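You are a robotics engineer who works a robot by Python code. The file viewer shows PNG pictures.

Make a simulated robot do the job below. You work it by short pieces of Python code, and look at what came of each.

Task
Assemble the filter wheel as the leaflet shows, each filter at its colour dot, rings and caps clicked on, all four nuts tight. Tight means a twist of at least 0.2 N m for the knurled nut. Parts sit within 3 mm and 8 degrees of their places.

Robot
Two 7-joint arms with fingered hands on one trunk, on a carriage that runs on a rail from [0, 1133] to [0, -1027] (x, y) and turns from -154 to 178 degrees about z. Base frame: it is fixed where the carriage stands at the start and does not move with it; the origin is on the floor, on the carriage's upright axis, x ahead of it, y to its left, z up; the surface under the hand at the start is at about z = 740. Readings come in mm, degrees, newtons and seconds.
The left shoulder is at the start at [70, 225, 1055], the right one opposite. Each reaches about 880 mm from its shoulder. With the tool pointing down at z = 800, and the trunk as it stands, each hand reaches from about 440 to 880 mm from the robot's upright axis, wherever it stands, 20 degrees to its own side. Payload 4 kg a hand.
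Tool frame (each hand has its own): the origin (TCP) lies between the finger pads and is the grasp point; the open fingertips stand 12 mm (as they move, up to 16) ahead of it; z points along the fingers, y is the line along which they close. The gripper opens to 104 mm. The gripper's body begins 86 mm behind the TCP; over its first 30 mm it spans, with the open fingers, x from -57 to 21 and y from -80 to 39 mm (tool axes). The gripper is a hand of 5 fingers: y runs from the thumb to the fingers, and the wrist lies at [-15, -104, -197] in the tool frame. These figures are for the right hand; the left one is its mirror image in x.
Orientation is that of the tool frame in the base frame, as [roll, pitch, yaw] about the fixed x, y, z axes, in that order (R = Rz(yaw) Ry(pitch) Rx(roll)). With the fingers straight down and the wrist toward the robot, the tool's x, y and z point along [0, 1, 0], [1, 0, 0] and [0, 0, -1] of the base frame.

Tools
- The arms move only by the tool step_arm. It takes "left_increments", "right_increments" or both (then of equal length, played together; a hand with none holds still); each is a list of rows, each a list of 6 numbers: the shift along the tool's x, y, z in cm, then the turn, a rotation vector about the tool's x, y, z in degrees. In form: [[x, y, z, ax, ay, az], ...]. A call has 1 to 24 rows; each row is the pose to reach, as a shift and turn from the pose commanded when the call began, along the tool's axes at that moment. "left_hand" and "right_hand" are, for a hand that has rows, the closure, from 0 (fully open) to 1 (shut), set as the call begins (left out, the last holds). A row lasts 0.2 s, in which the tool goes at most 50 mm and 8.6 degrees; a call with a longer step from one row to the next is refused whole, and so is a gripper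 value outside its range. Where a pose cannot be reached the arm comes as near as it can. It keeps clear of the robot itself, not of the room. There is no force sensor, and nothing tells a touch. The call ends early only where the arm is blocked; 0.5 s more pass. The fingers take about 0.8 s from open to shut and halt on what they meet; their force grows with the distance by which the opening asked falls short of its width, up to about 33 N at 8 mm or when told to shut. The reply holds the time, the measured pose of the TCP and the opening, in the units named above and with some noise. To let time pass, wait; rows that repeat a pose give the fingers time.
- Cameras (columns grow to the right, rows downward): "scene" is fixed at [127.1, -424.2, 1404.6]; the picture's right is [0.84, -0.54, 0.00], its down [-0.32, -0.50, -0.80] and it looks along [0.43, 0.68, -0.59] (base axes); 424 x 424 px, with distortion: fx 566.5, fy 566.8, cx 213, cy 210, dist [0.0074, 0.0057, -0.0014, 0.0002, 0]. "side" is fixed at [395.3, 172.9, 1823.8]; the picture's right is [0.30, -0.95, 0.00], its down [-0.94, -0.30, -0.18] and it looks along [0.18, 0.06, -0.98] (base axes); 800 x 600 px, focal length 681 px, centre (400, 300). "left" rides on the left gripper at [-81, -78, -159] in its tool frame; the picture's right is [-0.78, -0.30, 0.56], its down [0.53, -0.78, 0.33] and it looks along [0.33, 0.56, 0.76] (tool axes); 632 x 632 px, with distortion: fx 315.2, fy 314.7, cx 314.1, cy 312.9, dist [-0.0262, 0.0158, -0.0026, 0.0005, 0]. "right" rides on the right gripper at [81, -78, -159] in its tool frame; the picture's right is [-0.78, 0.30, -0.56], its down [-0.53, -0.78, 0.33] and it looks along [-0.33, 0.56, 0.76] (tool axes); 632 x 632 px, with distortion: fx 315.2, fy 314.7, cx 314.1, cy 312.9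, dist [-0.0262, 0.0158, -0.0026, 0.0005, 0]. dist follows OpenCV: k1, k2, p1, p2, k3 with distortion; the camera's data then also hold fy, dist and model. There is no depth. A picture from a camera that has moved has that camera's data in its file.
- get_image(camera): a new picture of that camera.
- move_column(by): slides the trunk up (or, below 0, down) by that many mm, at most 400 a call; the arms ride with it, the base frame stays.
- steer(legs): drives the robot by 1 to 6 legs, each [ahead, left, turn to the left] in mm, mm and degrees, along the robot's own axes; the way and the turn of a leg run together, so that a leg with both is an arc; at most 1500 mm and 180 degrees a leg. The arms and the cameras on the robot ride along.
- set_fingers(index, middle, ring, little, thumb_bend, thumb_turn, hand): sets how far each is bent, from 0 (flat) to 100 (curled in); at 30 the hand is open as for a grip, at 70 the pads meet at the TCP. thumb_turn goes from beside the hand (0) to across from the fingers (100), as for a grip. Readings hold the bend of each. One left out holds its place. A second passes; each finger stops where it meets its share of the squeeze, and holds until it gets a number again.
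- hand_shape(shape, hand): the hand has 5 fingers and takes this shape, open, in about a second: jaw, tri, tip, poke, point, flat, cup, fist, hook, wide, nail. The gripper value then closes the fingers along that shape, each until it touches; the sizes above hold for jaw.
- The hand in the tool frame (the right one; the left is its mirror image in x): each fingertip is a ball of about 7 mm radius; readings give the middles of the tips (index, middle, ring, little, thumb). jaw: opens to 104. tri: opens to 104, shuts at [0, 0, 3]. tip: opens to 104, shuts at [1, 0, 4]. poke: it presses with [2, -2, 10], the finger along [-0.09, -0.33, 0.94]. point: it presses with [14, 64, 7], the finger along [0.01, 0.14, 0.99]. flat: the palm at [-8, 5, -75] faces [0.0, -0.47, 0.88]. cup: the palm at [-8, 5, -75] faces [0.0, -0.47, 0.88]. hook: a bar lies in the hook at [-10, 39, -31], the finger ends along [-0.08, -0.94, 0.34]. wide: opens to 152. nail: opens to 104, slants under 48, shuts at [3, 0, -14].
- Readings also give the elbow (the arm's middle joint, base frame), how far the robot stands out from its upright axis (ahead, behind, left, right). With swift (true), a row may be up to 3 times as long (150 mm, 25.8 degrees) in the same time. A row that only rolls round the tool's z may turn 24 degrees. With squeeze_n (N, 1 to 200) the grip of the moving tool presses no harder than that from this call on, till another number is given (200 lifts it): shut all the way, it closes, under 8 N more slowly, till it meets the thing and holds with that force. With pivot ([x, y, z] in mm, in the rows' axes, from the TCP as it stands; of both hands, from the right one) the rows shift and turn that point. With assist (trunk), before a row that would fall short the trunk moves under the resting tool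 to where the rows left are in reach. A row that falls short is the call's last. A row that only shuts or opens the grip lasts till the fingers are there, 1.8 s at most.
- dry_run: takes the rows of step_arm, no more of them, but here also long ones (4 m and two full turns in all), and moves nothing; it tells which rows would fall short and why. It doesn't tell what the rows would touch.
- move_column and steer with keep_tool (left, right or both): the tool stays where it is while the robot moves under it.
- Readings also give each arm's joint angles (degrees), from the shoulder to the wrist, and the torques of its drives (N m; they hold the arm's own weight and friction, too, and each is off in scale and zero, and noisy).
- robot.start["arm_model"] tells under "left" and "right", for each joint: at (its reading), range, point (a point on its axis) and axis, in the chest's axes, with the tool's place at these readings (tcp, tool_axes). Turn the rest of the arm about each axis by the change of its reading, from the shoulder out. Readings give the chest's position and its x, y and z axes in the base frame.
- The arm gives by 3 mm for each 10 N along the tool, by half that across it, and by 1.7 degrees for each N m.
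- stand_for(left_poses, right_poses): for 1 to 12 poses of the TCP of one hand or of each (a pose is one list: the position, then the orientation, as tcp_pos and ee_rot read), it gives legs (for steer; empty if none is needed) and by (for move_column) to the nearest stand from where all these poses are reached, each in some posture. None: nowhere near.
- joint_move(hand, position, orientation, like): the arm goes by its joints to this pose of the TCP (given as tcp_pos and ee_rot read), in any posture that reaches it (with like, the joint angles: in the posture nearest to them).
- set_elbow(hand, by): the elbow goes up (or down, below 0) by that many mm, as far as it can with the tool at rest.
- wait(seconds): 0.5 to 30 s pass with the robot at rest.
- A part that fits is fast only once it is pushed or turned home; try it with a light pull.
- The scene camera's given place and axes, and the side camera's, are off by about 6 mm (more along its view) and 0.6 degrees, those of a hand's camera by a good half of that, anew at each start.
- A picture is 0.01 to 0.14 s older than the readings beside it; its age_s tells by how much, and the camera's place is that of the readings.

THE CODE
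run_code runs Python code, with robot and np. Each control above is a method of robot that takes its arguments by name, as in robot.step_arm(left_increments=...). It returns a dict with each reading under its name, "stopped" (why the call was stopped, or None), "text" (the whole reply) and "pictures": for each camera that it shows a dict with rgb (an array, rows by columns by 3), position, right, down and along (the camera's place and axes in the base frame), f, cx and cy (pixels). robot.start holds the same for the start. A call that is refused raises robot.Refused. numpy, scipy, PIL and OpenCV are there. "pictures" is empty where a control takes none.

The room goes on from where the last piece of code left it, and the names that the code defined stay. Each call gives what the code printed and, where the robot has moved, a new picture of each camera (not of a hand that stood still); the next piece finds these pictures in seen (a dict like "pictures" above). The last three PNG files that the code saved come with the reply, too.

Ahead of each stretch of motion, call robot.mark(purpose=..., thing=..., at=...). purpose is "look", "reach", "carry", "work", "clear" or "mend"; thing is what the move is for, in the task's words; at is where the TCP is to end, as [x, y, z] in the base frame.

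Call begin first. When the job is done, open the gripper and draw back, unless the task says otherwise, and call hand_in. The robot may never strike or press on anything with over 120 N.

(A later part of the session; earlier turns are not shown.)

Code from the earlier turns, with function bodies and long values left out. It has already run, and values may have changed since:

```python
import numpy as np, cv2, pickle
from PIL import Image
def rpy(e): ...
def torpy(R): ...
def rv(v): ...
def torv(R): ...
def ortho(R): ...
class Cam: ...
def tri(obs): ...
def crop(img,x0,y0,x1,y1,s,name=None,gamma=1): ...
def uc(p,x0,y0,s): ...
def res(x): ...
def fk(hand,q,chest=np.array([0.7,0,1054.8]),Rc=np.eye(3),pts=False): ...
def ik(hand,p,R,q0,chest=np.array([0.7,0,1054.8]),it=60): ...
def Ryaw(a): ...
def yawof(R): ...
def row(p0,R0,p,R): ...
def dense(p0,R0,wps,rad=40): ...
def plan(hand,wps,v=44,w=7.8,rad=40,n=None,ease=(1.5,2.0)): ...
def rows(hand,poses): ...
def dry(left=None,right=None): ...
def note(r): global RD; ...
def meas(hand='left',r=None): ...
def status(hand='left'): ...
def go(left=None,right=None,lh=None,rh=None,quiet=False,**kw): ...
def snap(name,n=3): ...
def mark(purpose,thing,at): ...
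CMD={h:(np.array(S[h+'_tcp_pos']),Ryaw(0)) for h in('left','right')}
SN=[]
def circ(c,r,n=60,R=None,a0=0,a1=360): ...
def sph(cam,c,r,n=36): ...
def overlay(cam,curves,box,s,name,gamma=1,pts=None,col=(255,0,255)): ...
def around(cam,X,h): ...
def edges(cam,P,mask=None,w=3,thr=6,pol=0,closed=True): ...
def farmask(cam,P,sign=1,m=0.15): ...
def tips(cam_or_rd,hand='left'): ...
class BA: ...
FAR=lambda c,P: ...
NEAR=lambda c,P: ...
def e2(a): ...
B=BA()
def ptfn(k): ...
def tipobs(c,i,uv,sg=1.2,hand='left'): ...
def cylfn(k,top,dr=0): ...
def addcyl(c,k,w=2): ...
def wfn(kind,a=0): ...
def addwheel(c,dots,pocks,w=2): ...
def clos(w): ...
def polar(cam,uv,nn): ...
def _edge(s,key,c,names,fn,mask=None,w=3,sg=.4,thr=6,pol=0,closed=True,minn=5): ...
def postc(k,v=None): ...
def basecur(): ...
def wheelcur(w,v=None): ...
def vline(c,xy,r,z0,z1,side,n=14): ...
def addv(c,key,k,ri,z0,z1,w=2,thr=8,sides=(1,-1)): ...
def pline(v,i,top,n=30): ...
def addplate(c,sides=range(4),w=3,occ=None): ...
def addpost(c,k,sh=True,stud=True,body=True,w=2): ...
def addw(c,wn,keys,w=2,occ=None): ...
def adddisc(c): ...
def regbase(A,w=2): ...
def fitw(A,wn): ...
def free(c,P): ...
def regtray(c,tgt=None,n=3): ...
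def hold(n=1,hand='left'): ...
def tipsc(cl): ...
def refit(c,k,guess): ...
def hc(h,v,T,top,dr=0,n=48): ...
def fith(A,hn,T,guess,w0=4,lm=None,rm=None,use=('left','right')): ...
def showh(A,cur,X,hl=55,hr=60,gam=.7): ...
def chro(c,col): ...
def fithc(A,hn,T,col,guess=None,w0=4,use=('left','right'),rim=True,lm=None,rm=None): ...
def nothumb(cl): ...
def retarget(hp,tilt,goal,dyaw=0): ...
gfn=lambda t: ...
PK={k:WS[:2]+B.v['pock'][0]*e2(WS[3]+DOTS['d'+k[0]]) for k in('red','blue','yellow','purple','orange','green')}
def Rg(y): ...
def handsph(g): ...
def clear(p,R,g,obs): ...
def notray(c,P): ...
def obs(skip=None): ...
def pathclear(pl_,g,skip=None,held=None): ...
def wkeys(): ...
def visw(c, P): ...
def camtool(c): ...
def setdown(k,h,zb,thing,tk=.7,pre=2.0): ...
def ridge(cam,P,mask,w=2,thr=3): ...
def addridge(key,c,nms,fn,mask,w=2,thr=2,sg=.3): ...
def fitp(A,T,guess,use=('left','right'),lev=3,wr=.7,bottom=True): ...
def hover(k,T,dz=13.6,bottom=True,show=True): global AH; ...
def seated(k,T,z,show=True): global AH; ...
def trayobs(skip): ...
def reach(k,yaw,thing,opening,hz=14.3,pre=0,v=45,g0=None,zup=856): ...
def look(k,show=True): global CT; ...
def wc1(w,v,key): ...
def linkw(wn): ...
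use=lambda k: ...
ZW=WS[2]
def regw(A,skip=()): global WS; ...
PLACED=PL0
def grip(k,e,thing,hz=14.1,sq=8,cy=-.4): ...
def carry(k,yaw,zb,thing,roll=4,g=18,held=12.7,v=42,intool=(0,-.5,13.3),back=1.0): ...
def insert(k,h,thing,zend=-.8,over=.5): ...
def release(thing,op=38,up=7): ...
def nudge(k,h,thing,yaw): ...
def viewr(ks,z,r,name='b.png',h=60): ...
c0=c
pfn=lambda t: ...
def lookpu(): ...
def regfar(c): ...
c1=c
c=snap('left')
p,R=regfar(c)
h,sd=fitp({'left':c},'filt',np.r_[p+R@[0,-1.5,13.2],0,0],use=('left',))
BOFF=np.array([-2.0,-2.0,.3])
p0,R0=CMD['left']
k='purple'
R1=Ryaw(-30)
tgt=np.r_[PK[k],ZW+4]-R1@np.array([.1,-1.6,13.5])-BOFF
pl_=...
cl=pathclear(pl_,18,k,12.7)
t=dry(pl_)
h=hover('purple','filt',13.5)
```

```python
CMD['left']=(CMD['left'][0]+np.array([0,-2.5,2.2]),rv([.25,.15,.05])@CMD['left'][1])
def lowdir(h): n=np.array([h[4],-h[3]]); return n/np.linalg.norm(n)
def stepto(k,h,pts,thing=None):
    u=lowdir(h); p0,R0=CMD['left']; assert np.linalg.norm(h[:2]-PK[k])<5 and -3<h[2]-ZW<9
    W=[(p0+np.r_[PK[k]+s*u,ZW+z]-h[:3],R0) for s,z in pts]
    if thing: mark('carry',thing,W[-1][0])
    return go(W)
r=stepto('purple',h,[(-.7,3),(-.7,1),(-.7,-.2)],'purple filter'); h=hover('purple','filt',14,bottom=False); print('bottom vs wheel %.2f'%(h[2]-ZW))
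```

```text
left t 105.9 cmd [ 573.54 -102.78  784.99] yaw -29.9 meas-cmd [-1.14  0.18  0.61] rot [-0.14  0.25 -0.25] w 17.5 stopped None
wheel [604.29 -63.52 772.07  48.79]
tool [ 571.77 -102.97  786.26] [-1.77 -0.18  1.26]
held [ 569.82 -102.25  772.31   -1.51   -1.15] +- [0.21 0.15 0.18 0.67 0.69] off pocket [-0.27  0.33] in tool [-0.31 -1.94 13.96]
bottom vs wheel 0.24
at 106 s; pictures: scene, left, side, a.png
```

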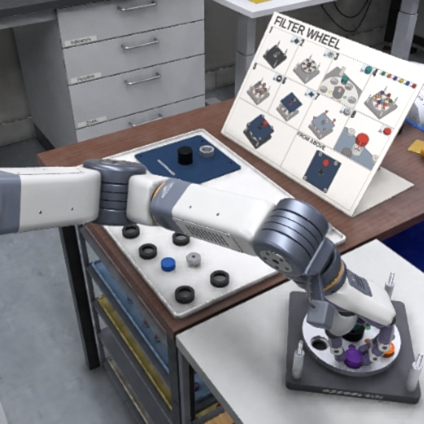

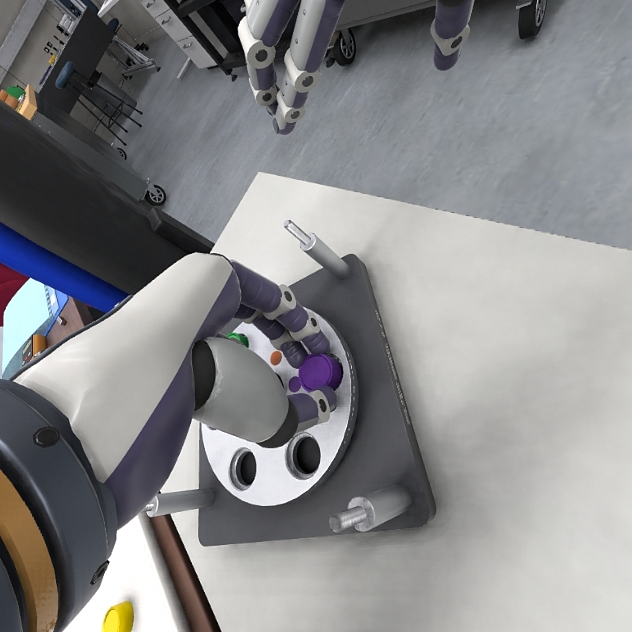

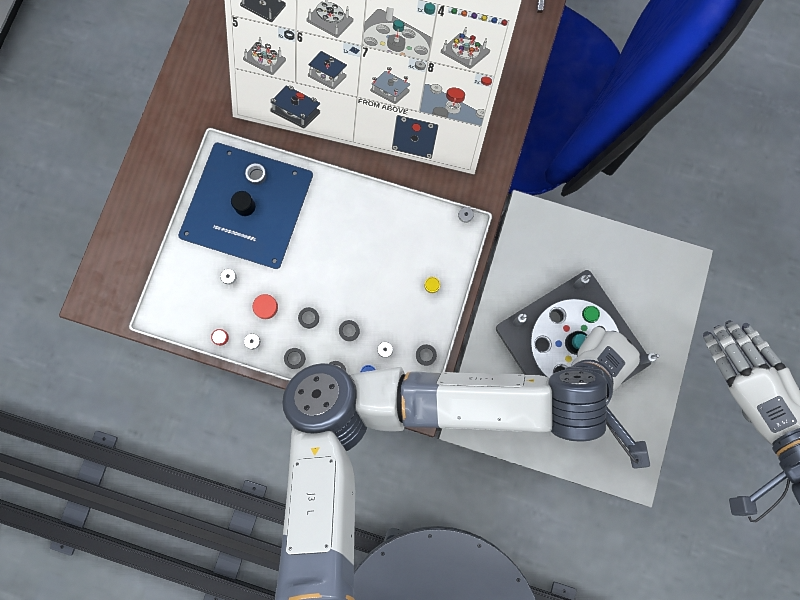

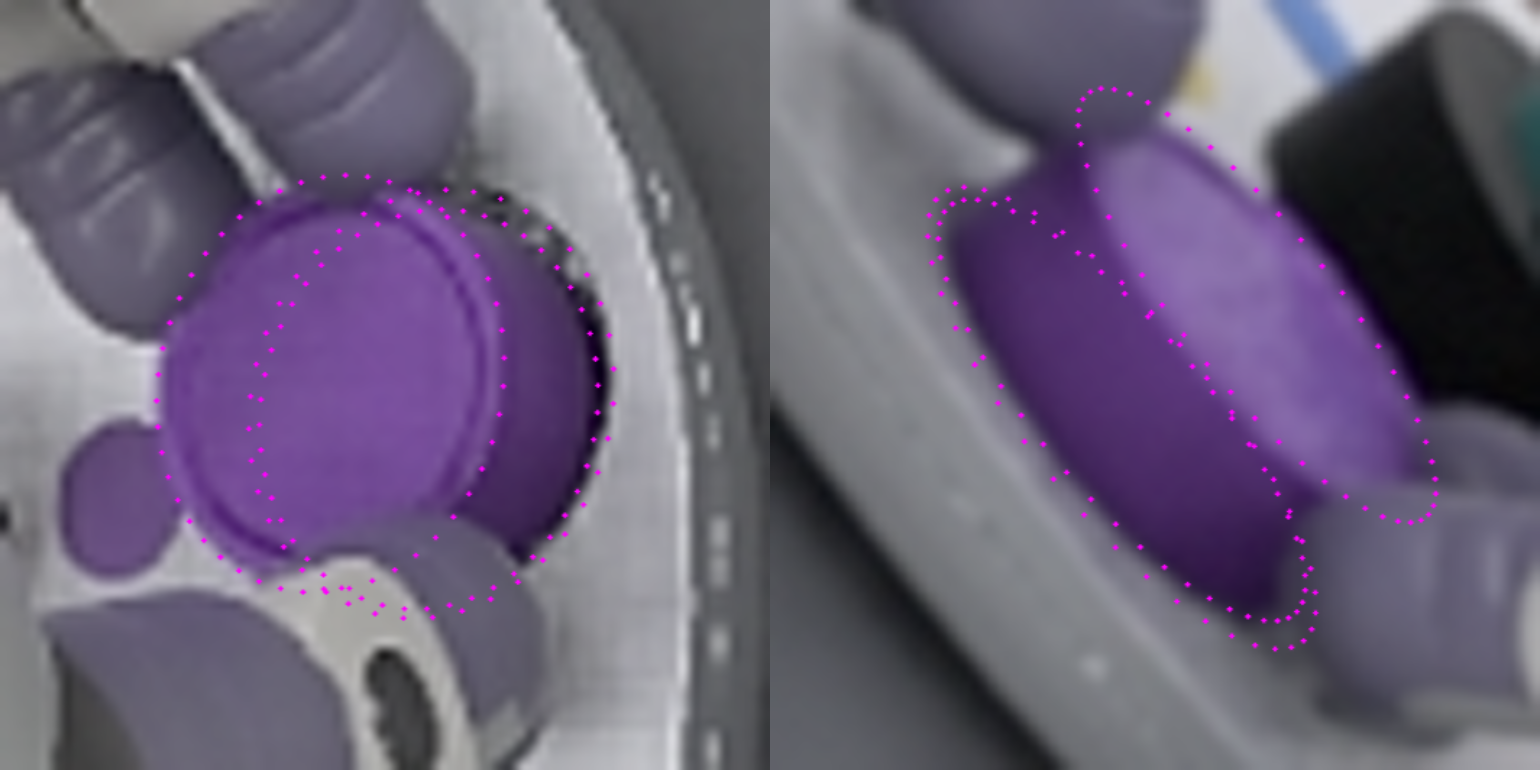

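```python
p0,R0=CMD['left']; d=np.array([.3,-.7,0])
r=go([(p0+d+[0,0,-.4],R0),(p0+d+[0,0,-1.5],R0),(p0+d+[0,0,-2.4],R0)]); h=hover('purple','filt',14,bottom=False); print('bottom vs wheel %.2f'%(h[2]-ZW))
```

```text
left t 106.7 cmd [ 573.84 -103.48  782.59] yaw -29.9 meas-cmd [-1.54  0.08  1.81] rot [-0.1   0.11 -0.15] w 17.2 stopped None
wheel [604.57 -63.22 772.06  49.  ]
tool [ 571.71 -104.14  784.24] [-2.13 -0.65  1.65]
held [ 569.33 -103.51  770.54   -2.23   -1.75] +- [0.2  0.14 0.18 0.66 0.65] off pocket [-1.19 -1.11] in tool [-0.64 -2.3  13.72]
bottom vs wheel -1.54
at 107 s; pictures: scene, side, a.png
```

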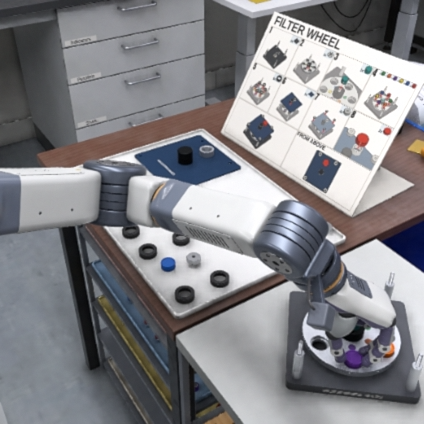

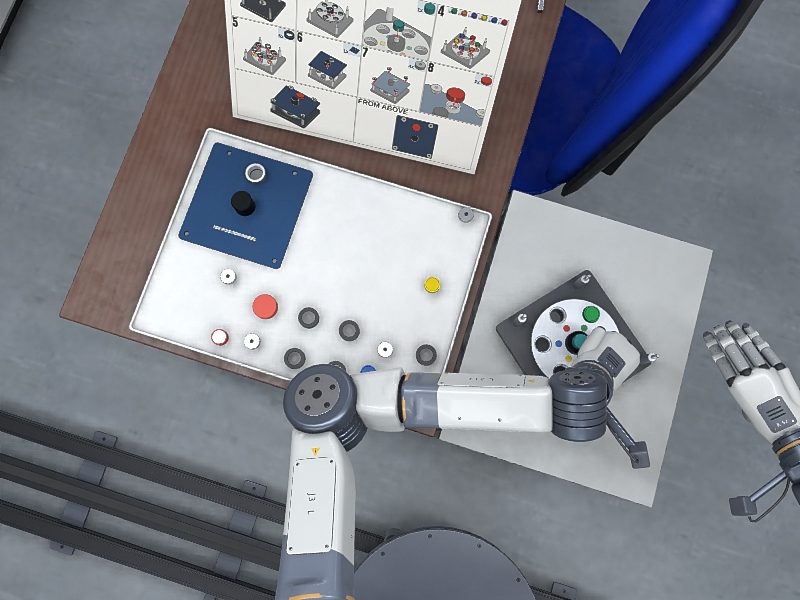

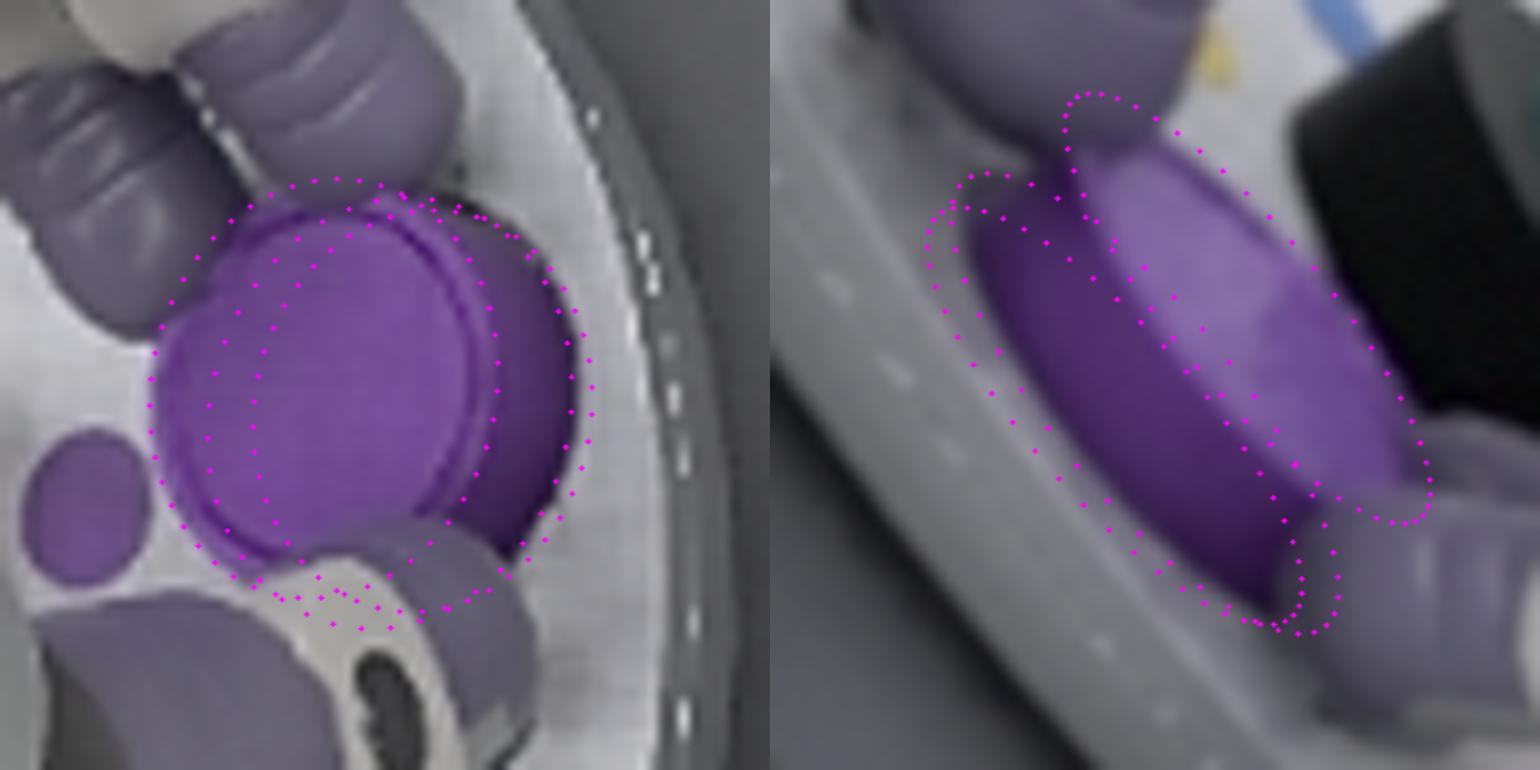

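```python
r=release('purple filter'); h=seated('purple','filt',768.6)
```

```text
left t 107.8 cmd [ 573.84 -103.48  789.59] yaw -29.9 meas-cmd [-2.64 -0.12 -1.19] rot [-0.1   0.11 -0.15] w 39.2 stopped None
wheel [604.24 -63.56 772.07  48.73]
purple at [ 569.54 -102.79  769.42    0.12    0.3 ] +- [0.14 0.12 0.15 0.53 0.47] off pocket [-0.46 -0.22] top over wheel 8.79
at 108 s; pictures: scene, left, side, a.png
```

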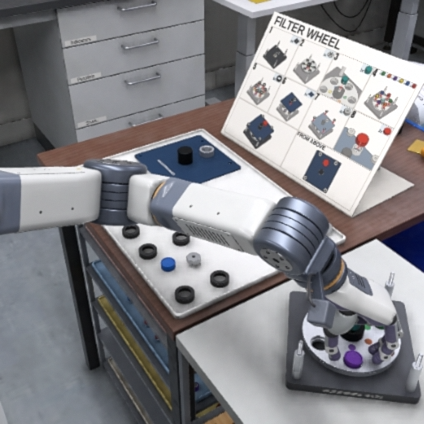

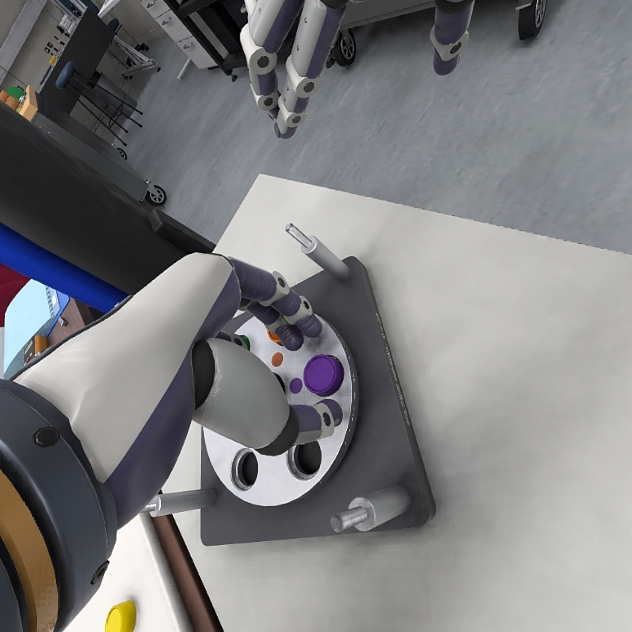

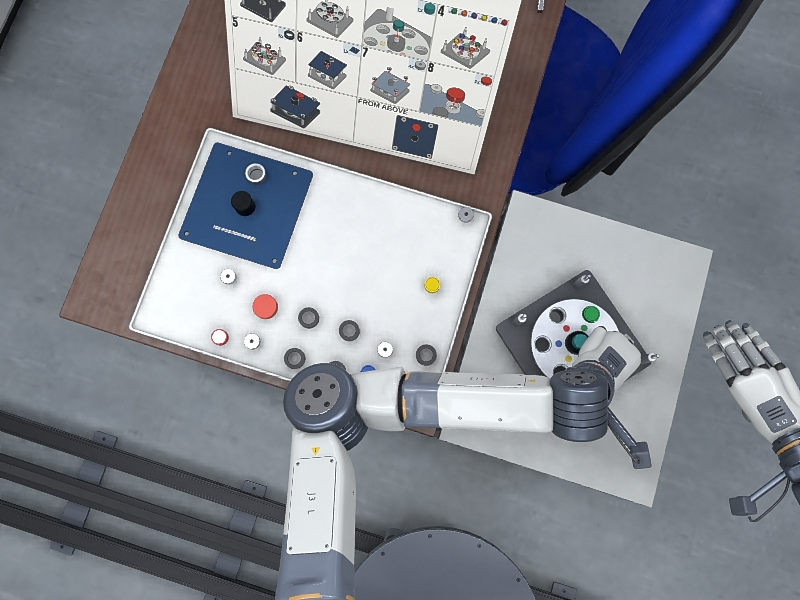

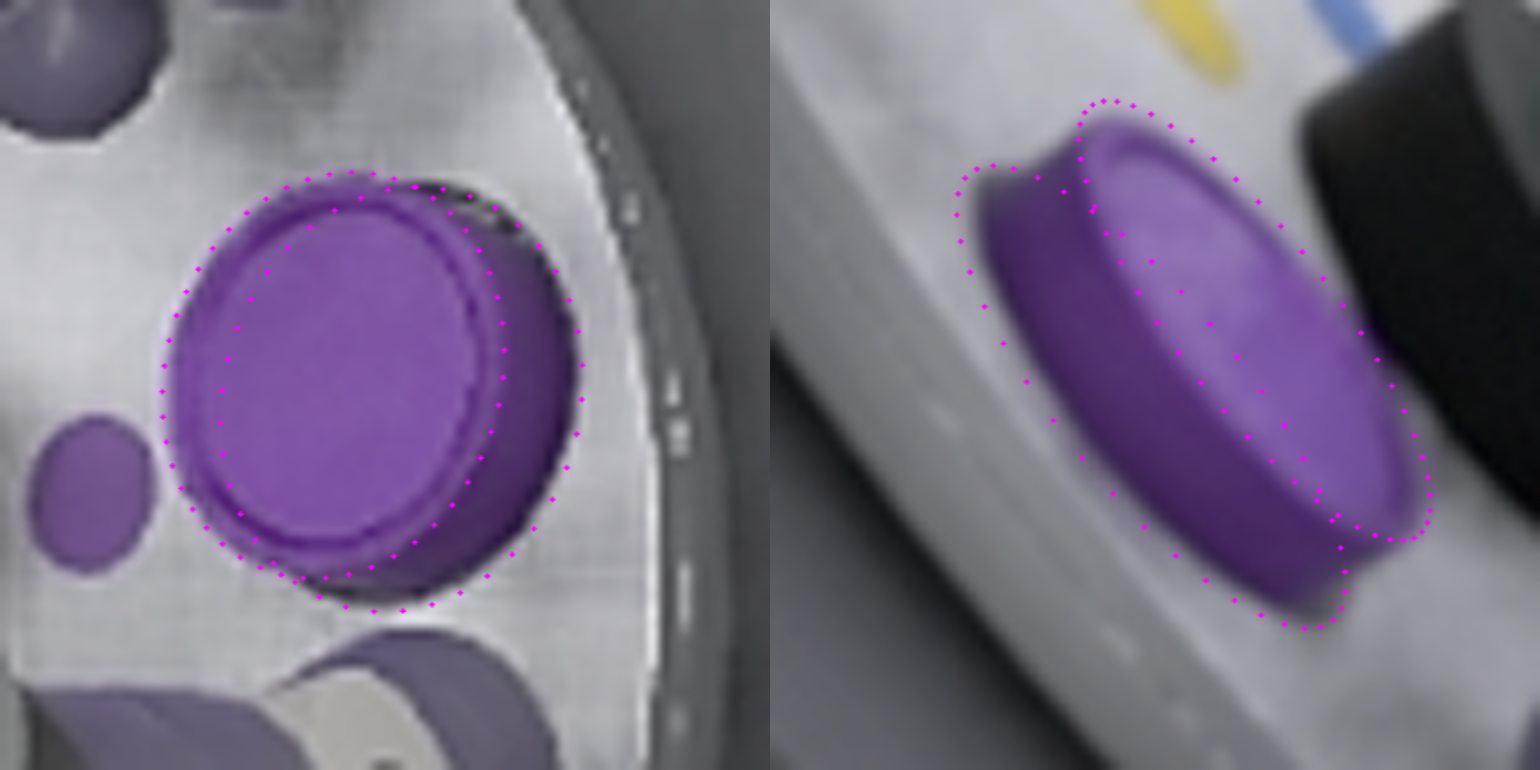

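```python
PLACED['purple']=(12.7,780.5)
TOFF=np.array([-1.8,-.2,.2])
e=reach('yellow',-45,'yellow filter',40,hz=13.9)
```

```text
tray clearance (np.float64(24.8), 'rim')
12 
left t 110.7 cmd [631.87 178.12 758.23] yaw -45.0 meas-cmd [-1.77 -1.42 -0.83] rot [ 0.07 -0.07  0.2 ] w 40.5 stopped None
true-cmd [-2.23 -0.39 -0.36] part in tool [ 0.42  0.14 13.34] [[-7.6, 28.2, 3.8], [8.3, 27.6, 4.7]] [-0.2, -28.5, 2.2]
at 111 s; pictures: scene, left, side, a.png
```

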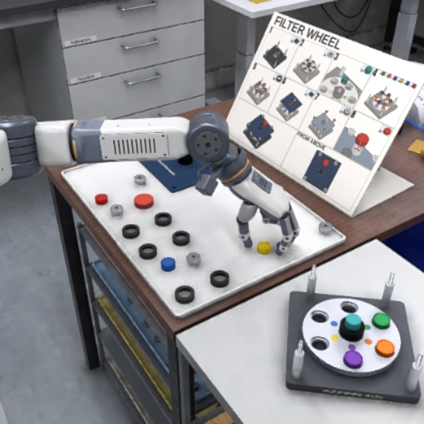

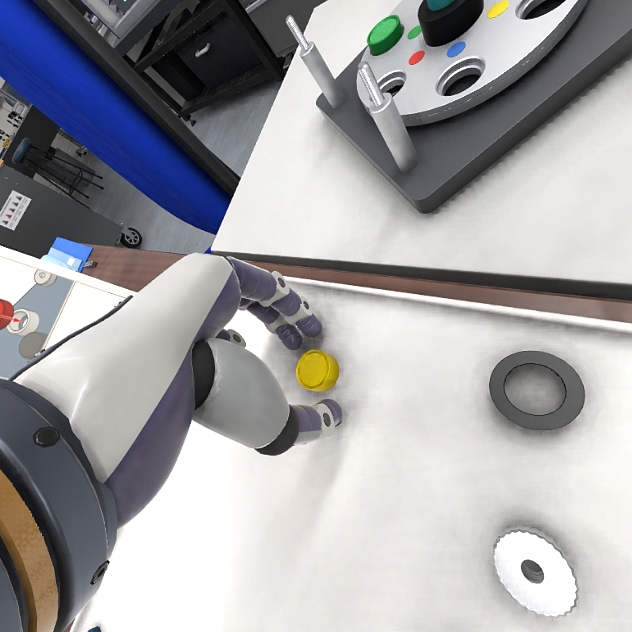

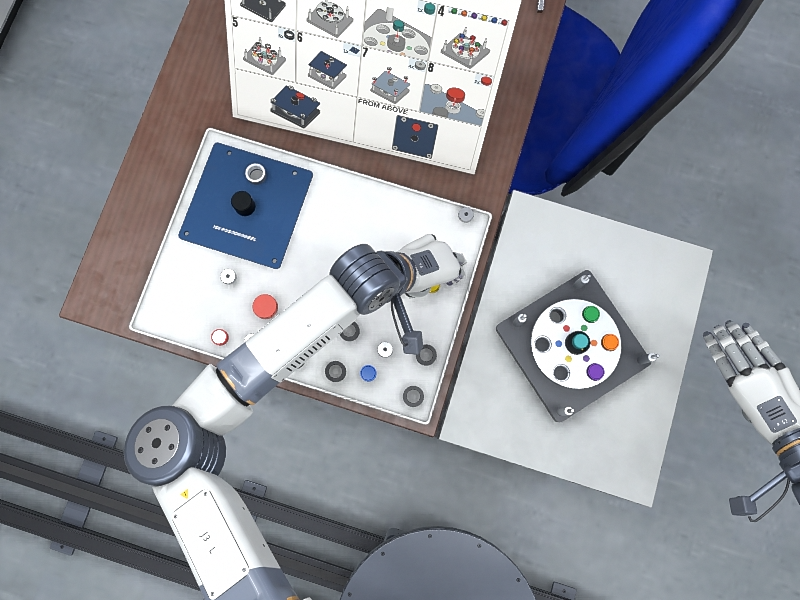

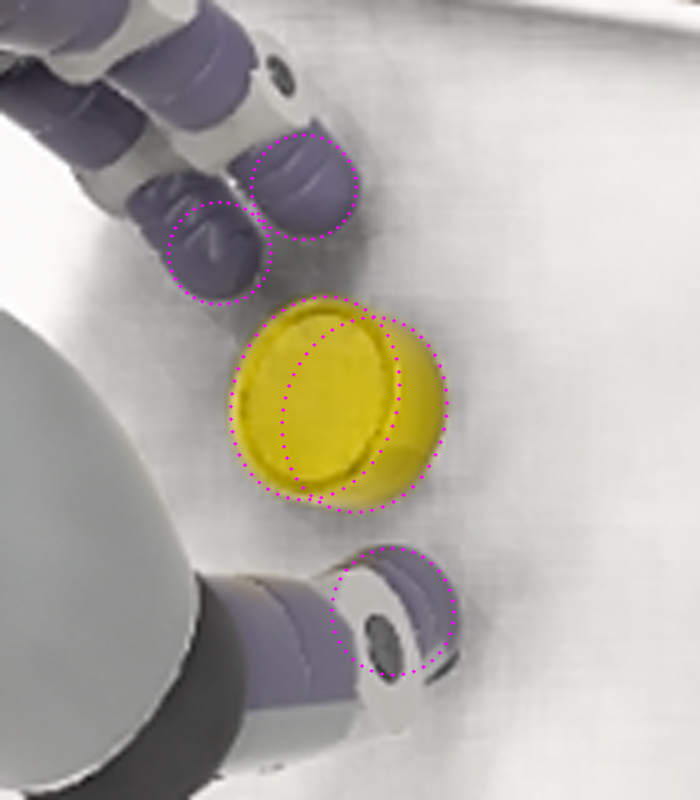

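```python
grip('yellow',e,'yellow filter',hz=13.6)
def inhand(T='filt',g=(0,-.7,13.2)):
    c=[q for q in SN if q.name=='left'][-1]; p,R=camtool(c); h,sd=fitp({'left':c},T,np.r_[p+R@np.array(g),0,0],use=('left',)); it=R.T@(h[:3]-p); print('in hand',it,'tilt',h[3:]); return it
it=inhand()
```

```text
corr [ 0.68 -0.09  0.26]
left t 112.7 cmd [632.55 178.04 758.49] yaw -45.0 meas-cmd [-2.45 -0.34  1.91] rot [ 0.07 -0.07  0.2 ] w 18.8 stopped None
[[-8.5, 15.9, 4.2], [8.5, 15.4, 4.7]] [-0.4, -18.2, 2.9]
height over tray 13.70 old place in tool [ 0.14 -0.87 13.7 ]
in hand [ 0.36  0.36 14.51] tilt [ 2.05 -0.43]
at 113 s; pictures: scene, left, side, a.png
```

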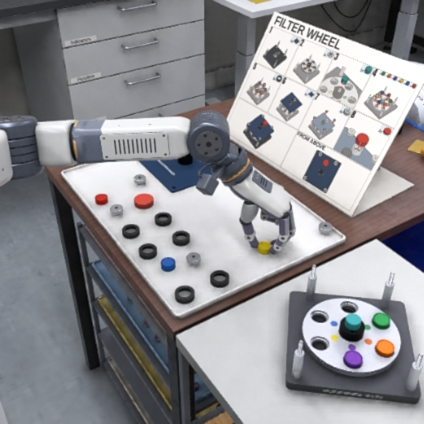

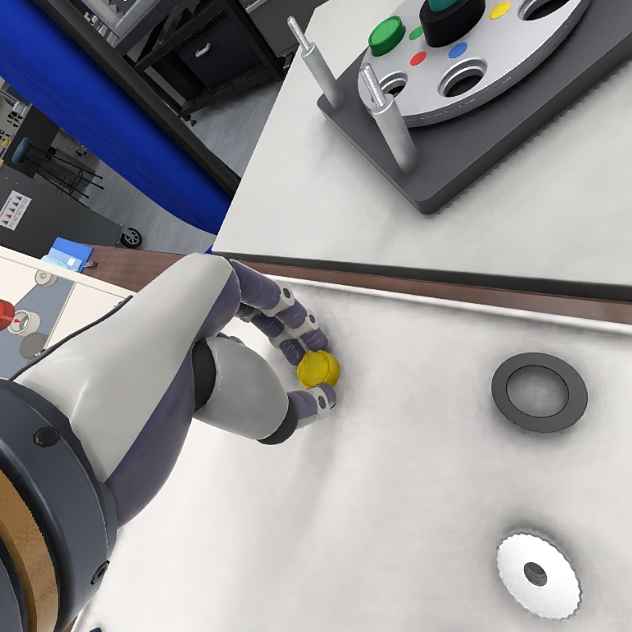

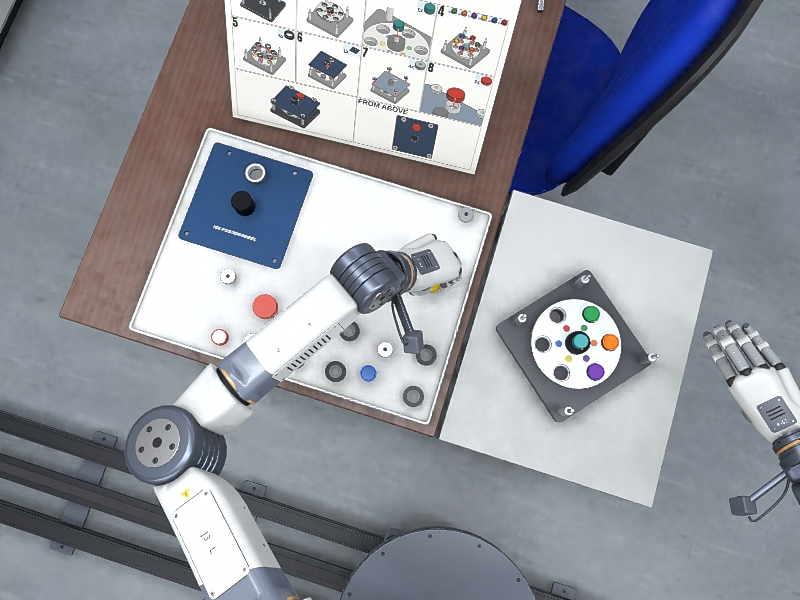

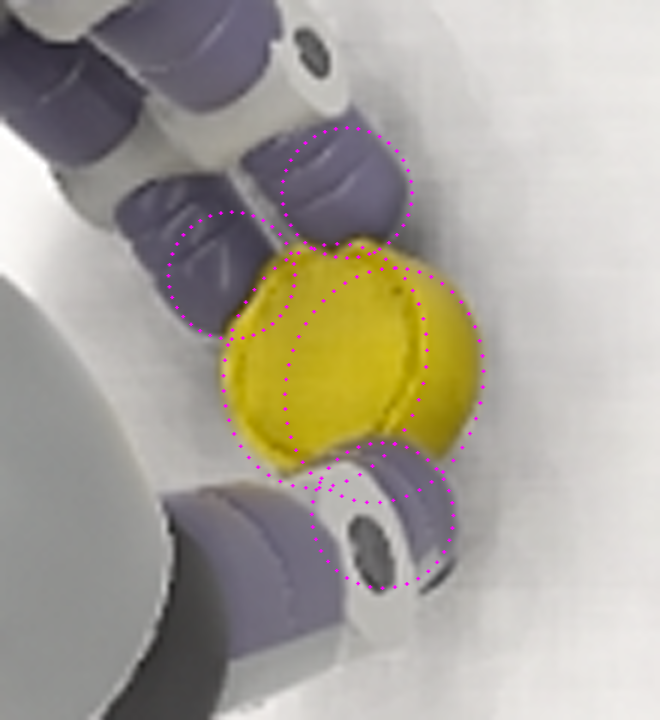

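```python
BOFF=np.array([-1.5,-.3,.8])
r=carry('yellow',-68,ZW+3.5,'yellow filter',roll=-.01,intool=(0,-.4,13.0),back=0,v=34); h=hover('yellow','filt',13.2)
```

```text
14 (np.float64(10.9), 'hub') 
left t 115.9 cmd [554.98 -53.48 787.78] yaw -68.0 meas-cmd [-2.28 -0.62 -1.28] rot [-0.11 -0.27 -0.  ] w 18.7 stopped None
wheel [604.25 -62.58 772.07  49.  ]
tool [552.16 -54.05 787.93] [-2.82 -0.57  0.16]
held [551.76 -54.44 774.63  -0.8    2.67] +- [0.16 0.19 0.18 0.85 0.45] off pocket [-1.53 -1.76] in tool [-0.5   0.16 13.3 ]
at 116 s; pictures: scene, left, side, a.png
```

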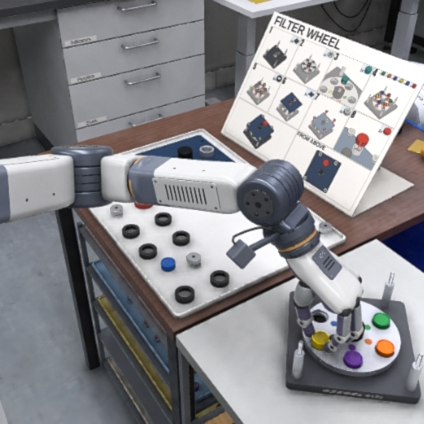

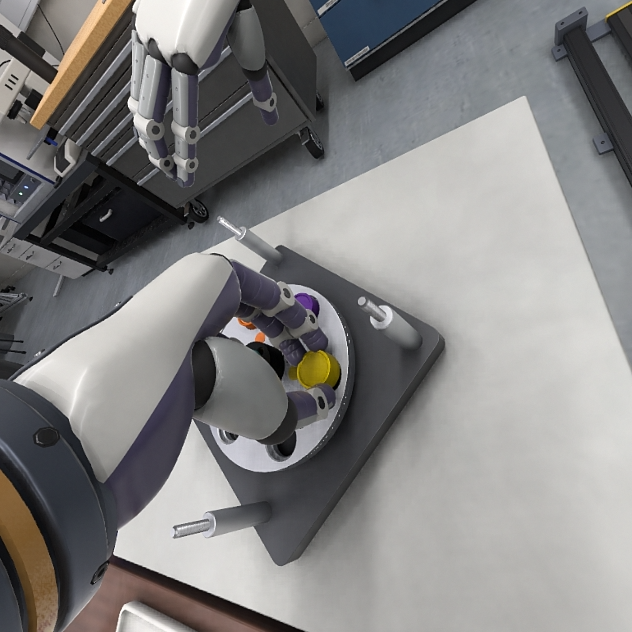

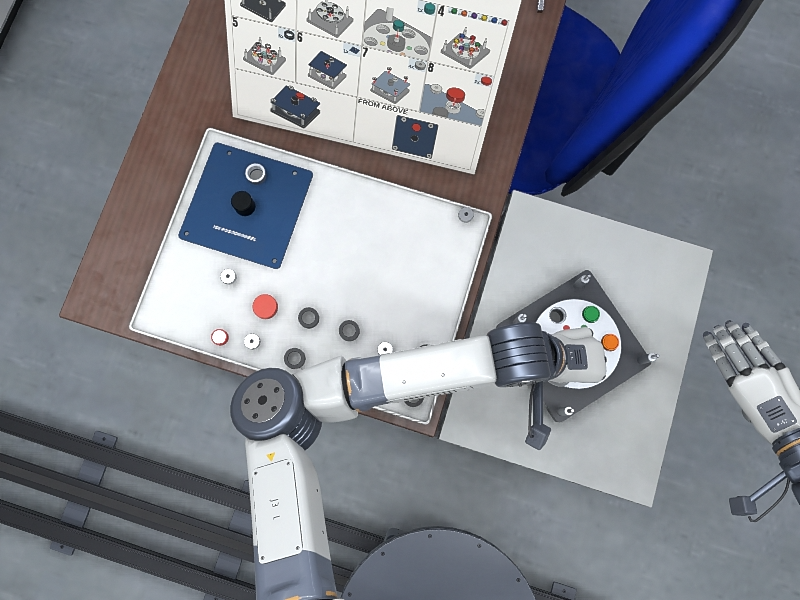

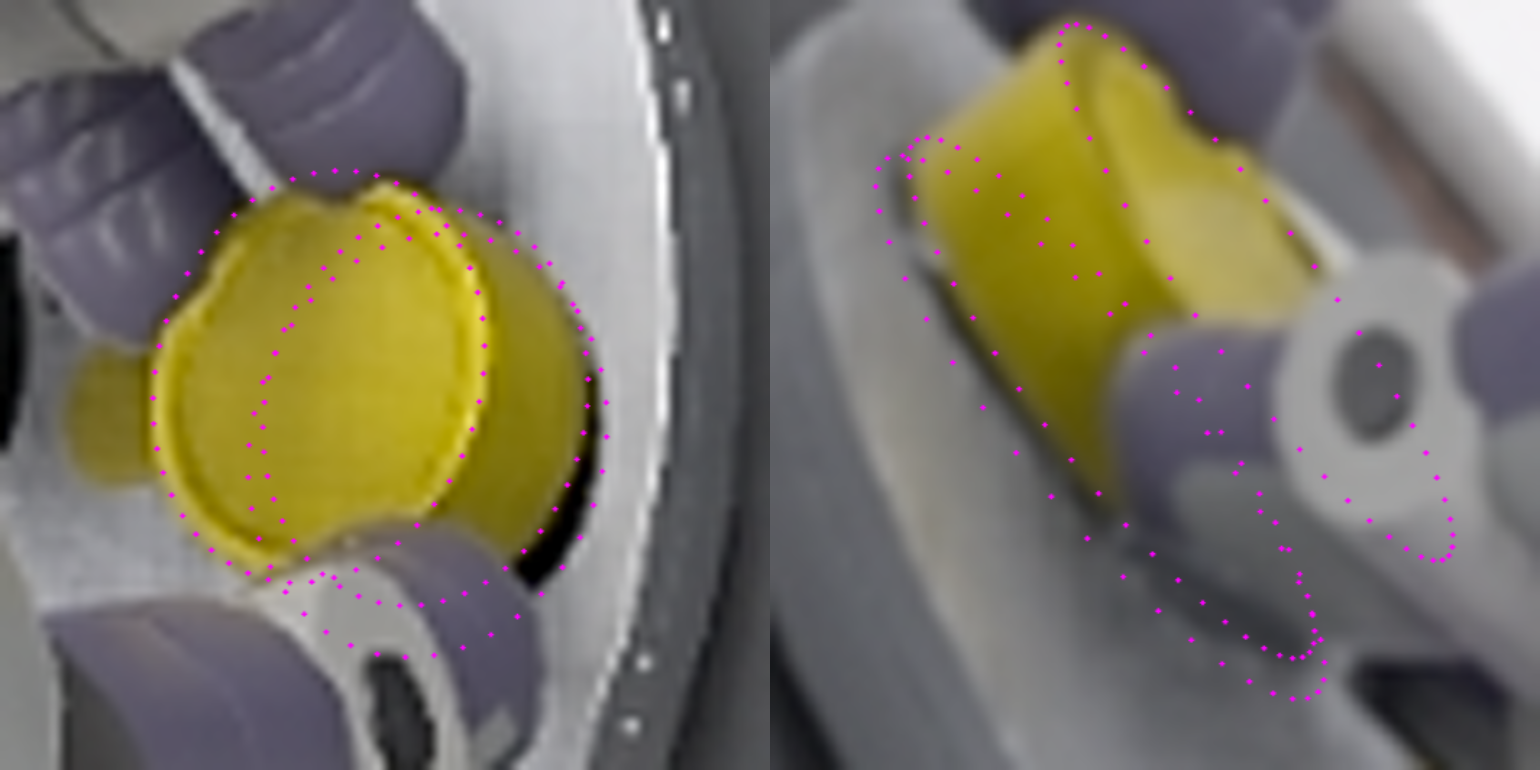

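```python
BIAS=np.array([-.5,-.55])
def stepxy(k,h,zs,thing=None,bias=None):
    p0,R0=CMD['left']; b=BIAS if bias is None else np.array(bias); assert np.linalg.norm(h[:2]-PK[k])<5 and -3<h[2]-ZW<12
    W=[(p0+np.r_[PK[k]+b,ZW+z]-h[:3],R0) for z in zs]
    if thing: mark('carry',thing,W[-1][0])
    return go(W)
r=stepxy('yellow',h,[2.2,.6,-1.5],'yellow filter'); h=hover('yellow','filt',13.2,bottom=False); print('bottom vs wheel %.2f'%(h[2]-ZW))
```

```text
left t 116.8 cmd [556.02 -52.27 783.72] yaw -68.0 meas-cmd [-1.92 -1.33  0.38] rot [-0.16 -0.4  -0.  ] w 18.7 stopped None
wheel [604.26 -62.62 772.06  49.14]
tool [553.77 -52.68 784.17] [-2.24 -0.41  0.45]
held [552.49 -52.18 771.76   1.6    3.08] +- [0.28 0.26 0.35 0.96 0.49] off pocket [-0.79  0.66] in tool [-1.01 -0.99 12.4 ]
bottom vs wheel -0.31
at 117 s; pictures: scene, left, side, a.png
```

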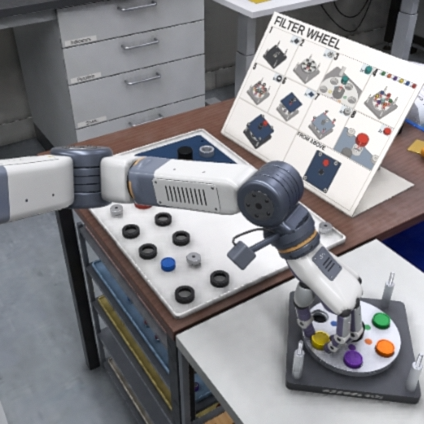

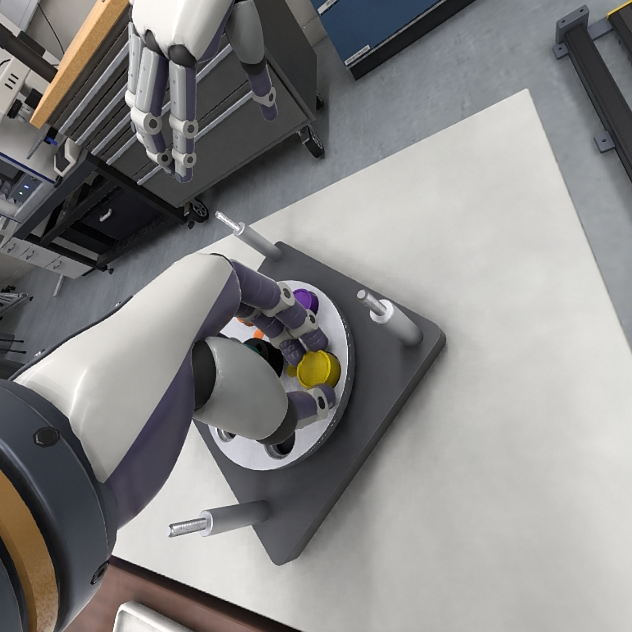

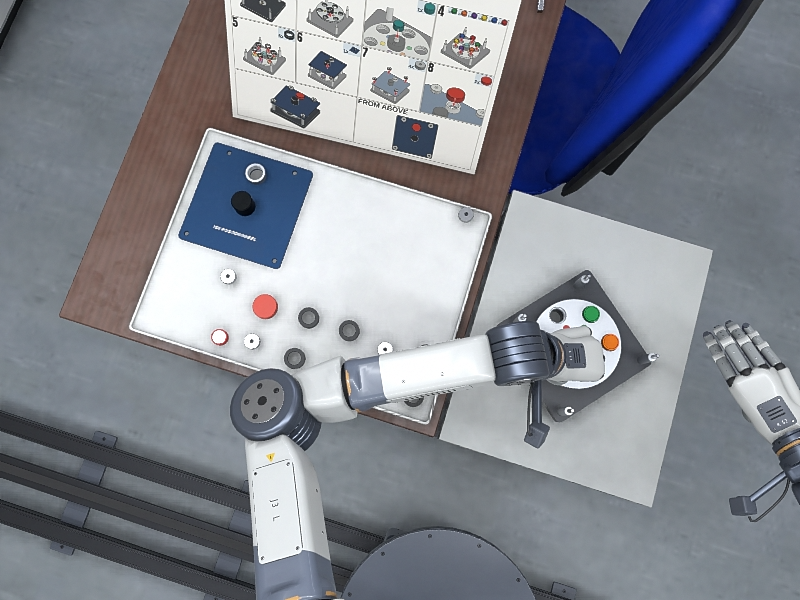

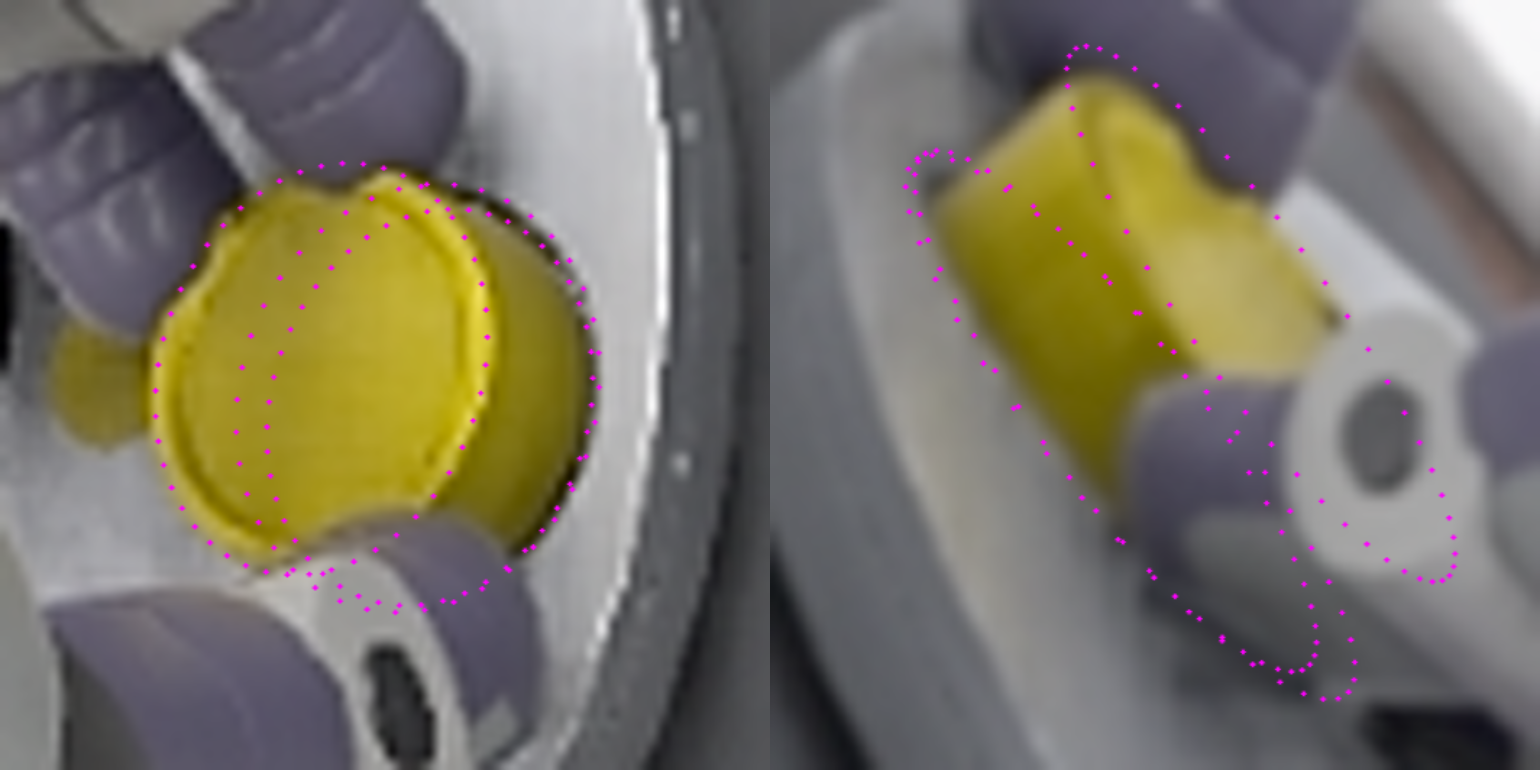

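```python
r=release('yellow filter'); h=seated('yellow','filt',769.2)
```

```text
left t 117.8 cmd [556.02 -52.27 790.72] yaw -68.0 meas-cmd [-1.92 -0.53 -2.02] rot [-0.07 -0.36 -0.  ] w 36.8 stopped None
wheel [604.18 -62.59 772.06  48.71]
yellow at [553.03 -51.94 769.94   4.12  -2.94] +- [0.13 0.1  0.11 0.51 0.5 ] off pocket [-0.25  0.49] top over wheel 9.33
at 118 s; pictures: scene, left, side, a.png
```

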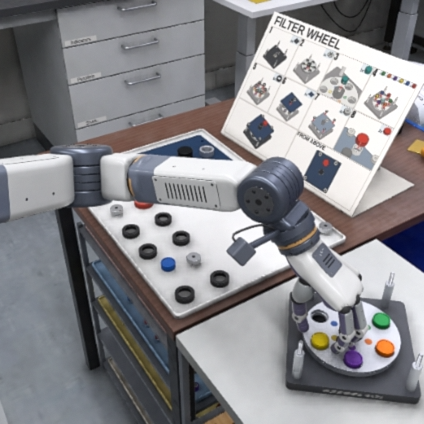

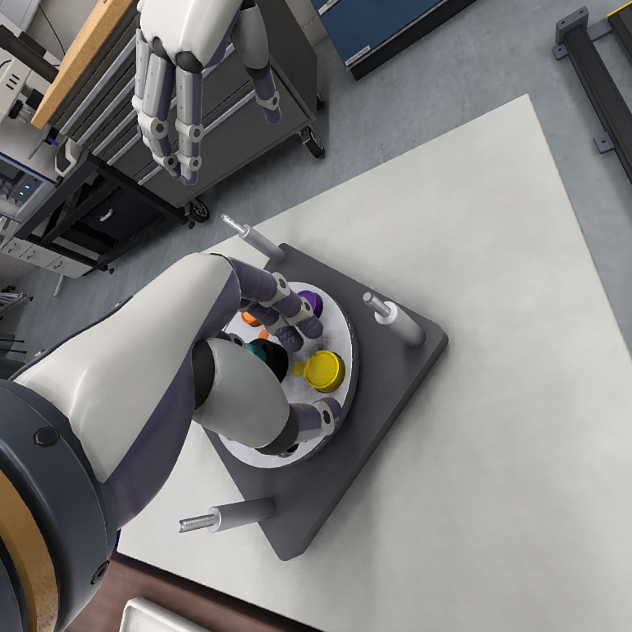

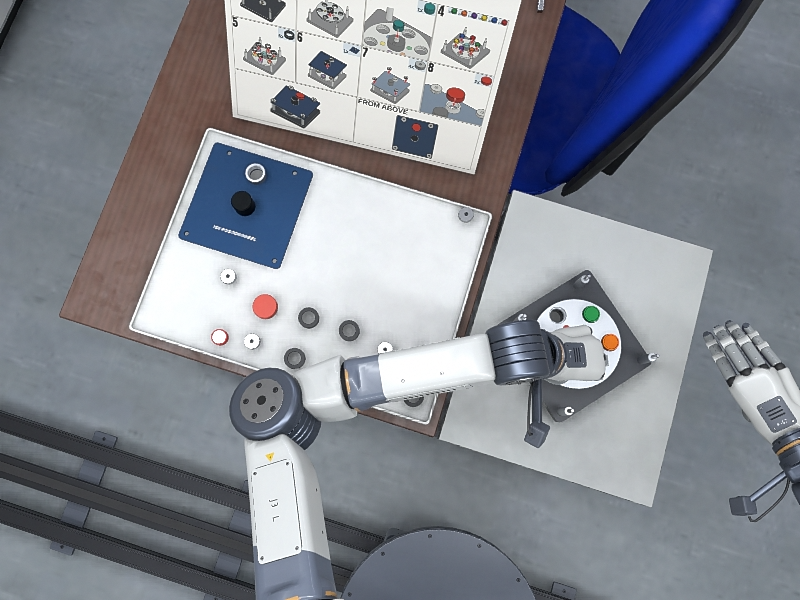

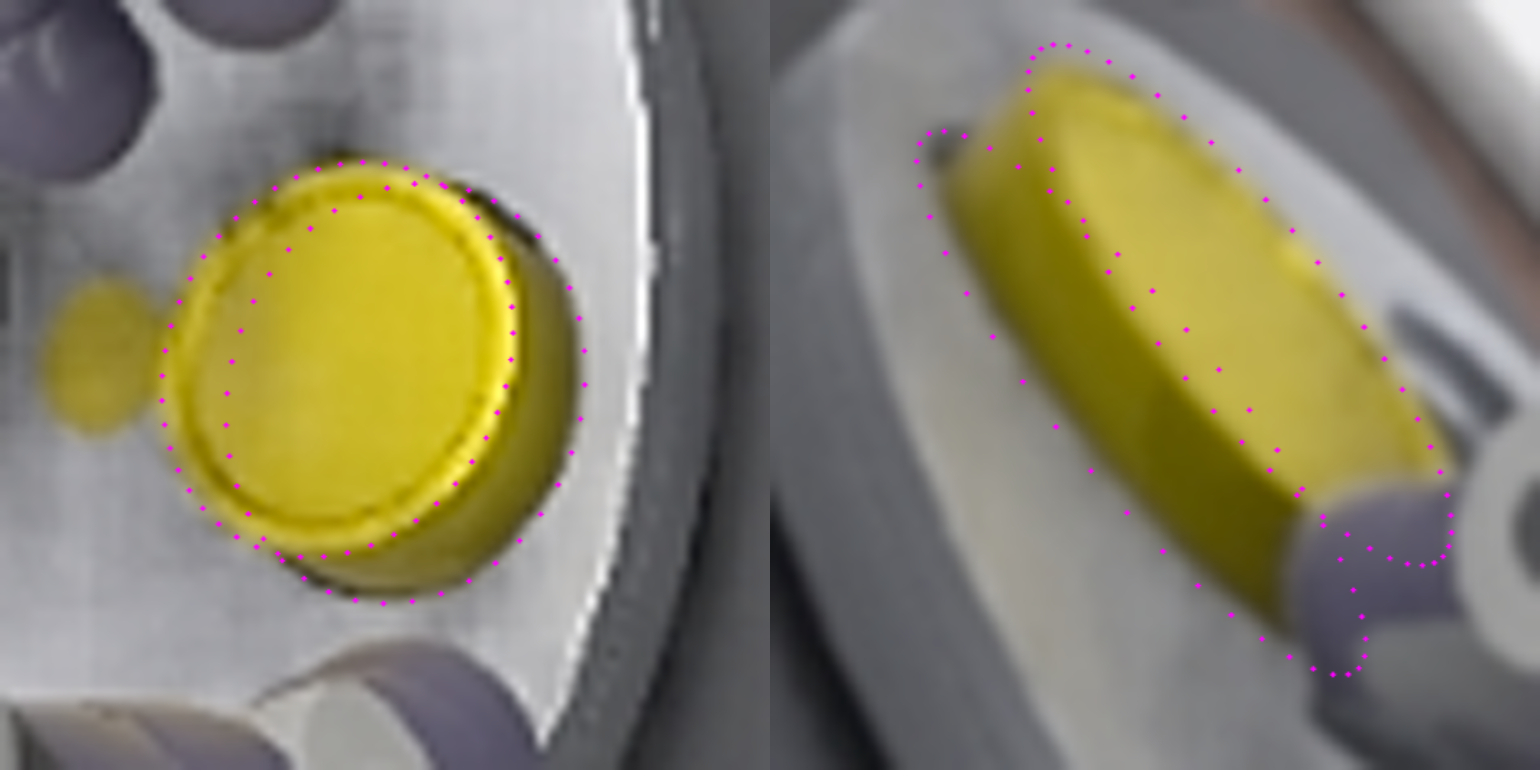

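```python
def nudge(k,h,thing,yaw,purpose='work'):
    u=lowdir(h); p0,R0=CMD['left']; R1=Ryaw(yaw); off=camtool(AH['left'])[0]-p0
    q=PK[k]-off[:2]-.8*u; zt=ZW+8+12
    mark(purpose,thing,np.r_[q,zt-2.5])
    go([(np.r_[p0[:2],zt+4.5],R0),(np.r_[q,zt+8],R1)],quiet=True)
    return go([(np.r_[q+s*u,zt+z],R1) for s,z in((0,8),(0,6),(0,3),(.7,1),(1.7,-.5),(2.2,-2.5))],lh=1)
r=nudge('yellow',h,'yellow filter',-68); h=seated('yellow','filt',769); print(camtool(AH['left'])[0]-[0,0,ZW])
```

```text
left t 121.5 cmd [554.48 -54.21 789.58] yaw -68.0 meas-cmd [-0.08 -0.89  2.22] rot [-0.17 -0.39 -0.  ] w 0.0 stopped None
wheel [604.56 -62.8  772.06  49.17]
yellow at [551.46 -55.21 769.07  -0.95   1.25] +- [0.73 0.87 0.38 2.37 1.91] off pocket [-2.11 -2.16] top over wheel 8.46
[552.55 -53.54  18.5 ]
at 121 s; pictures: scene, left, side, a.png
```

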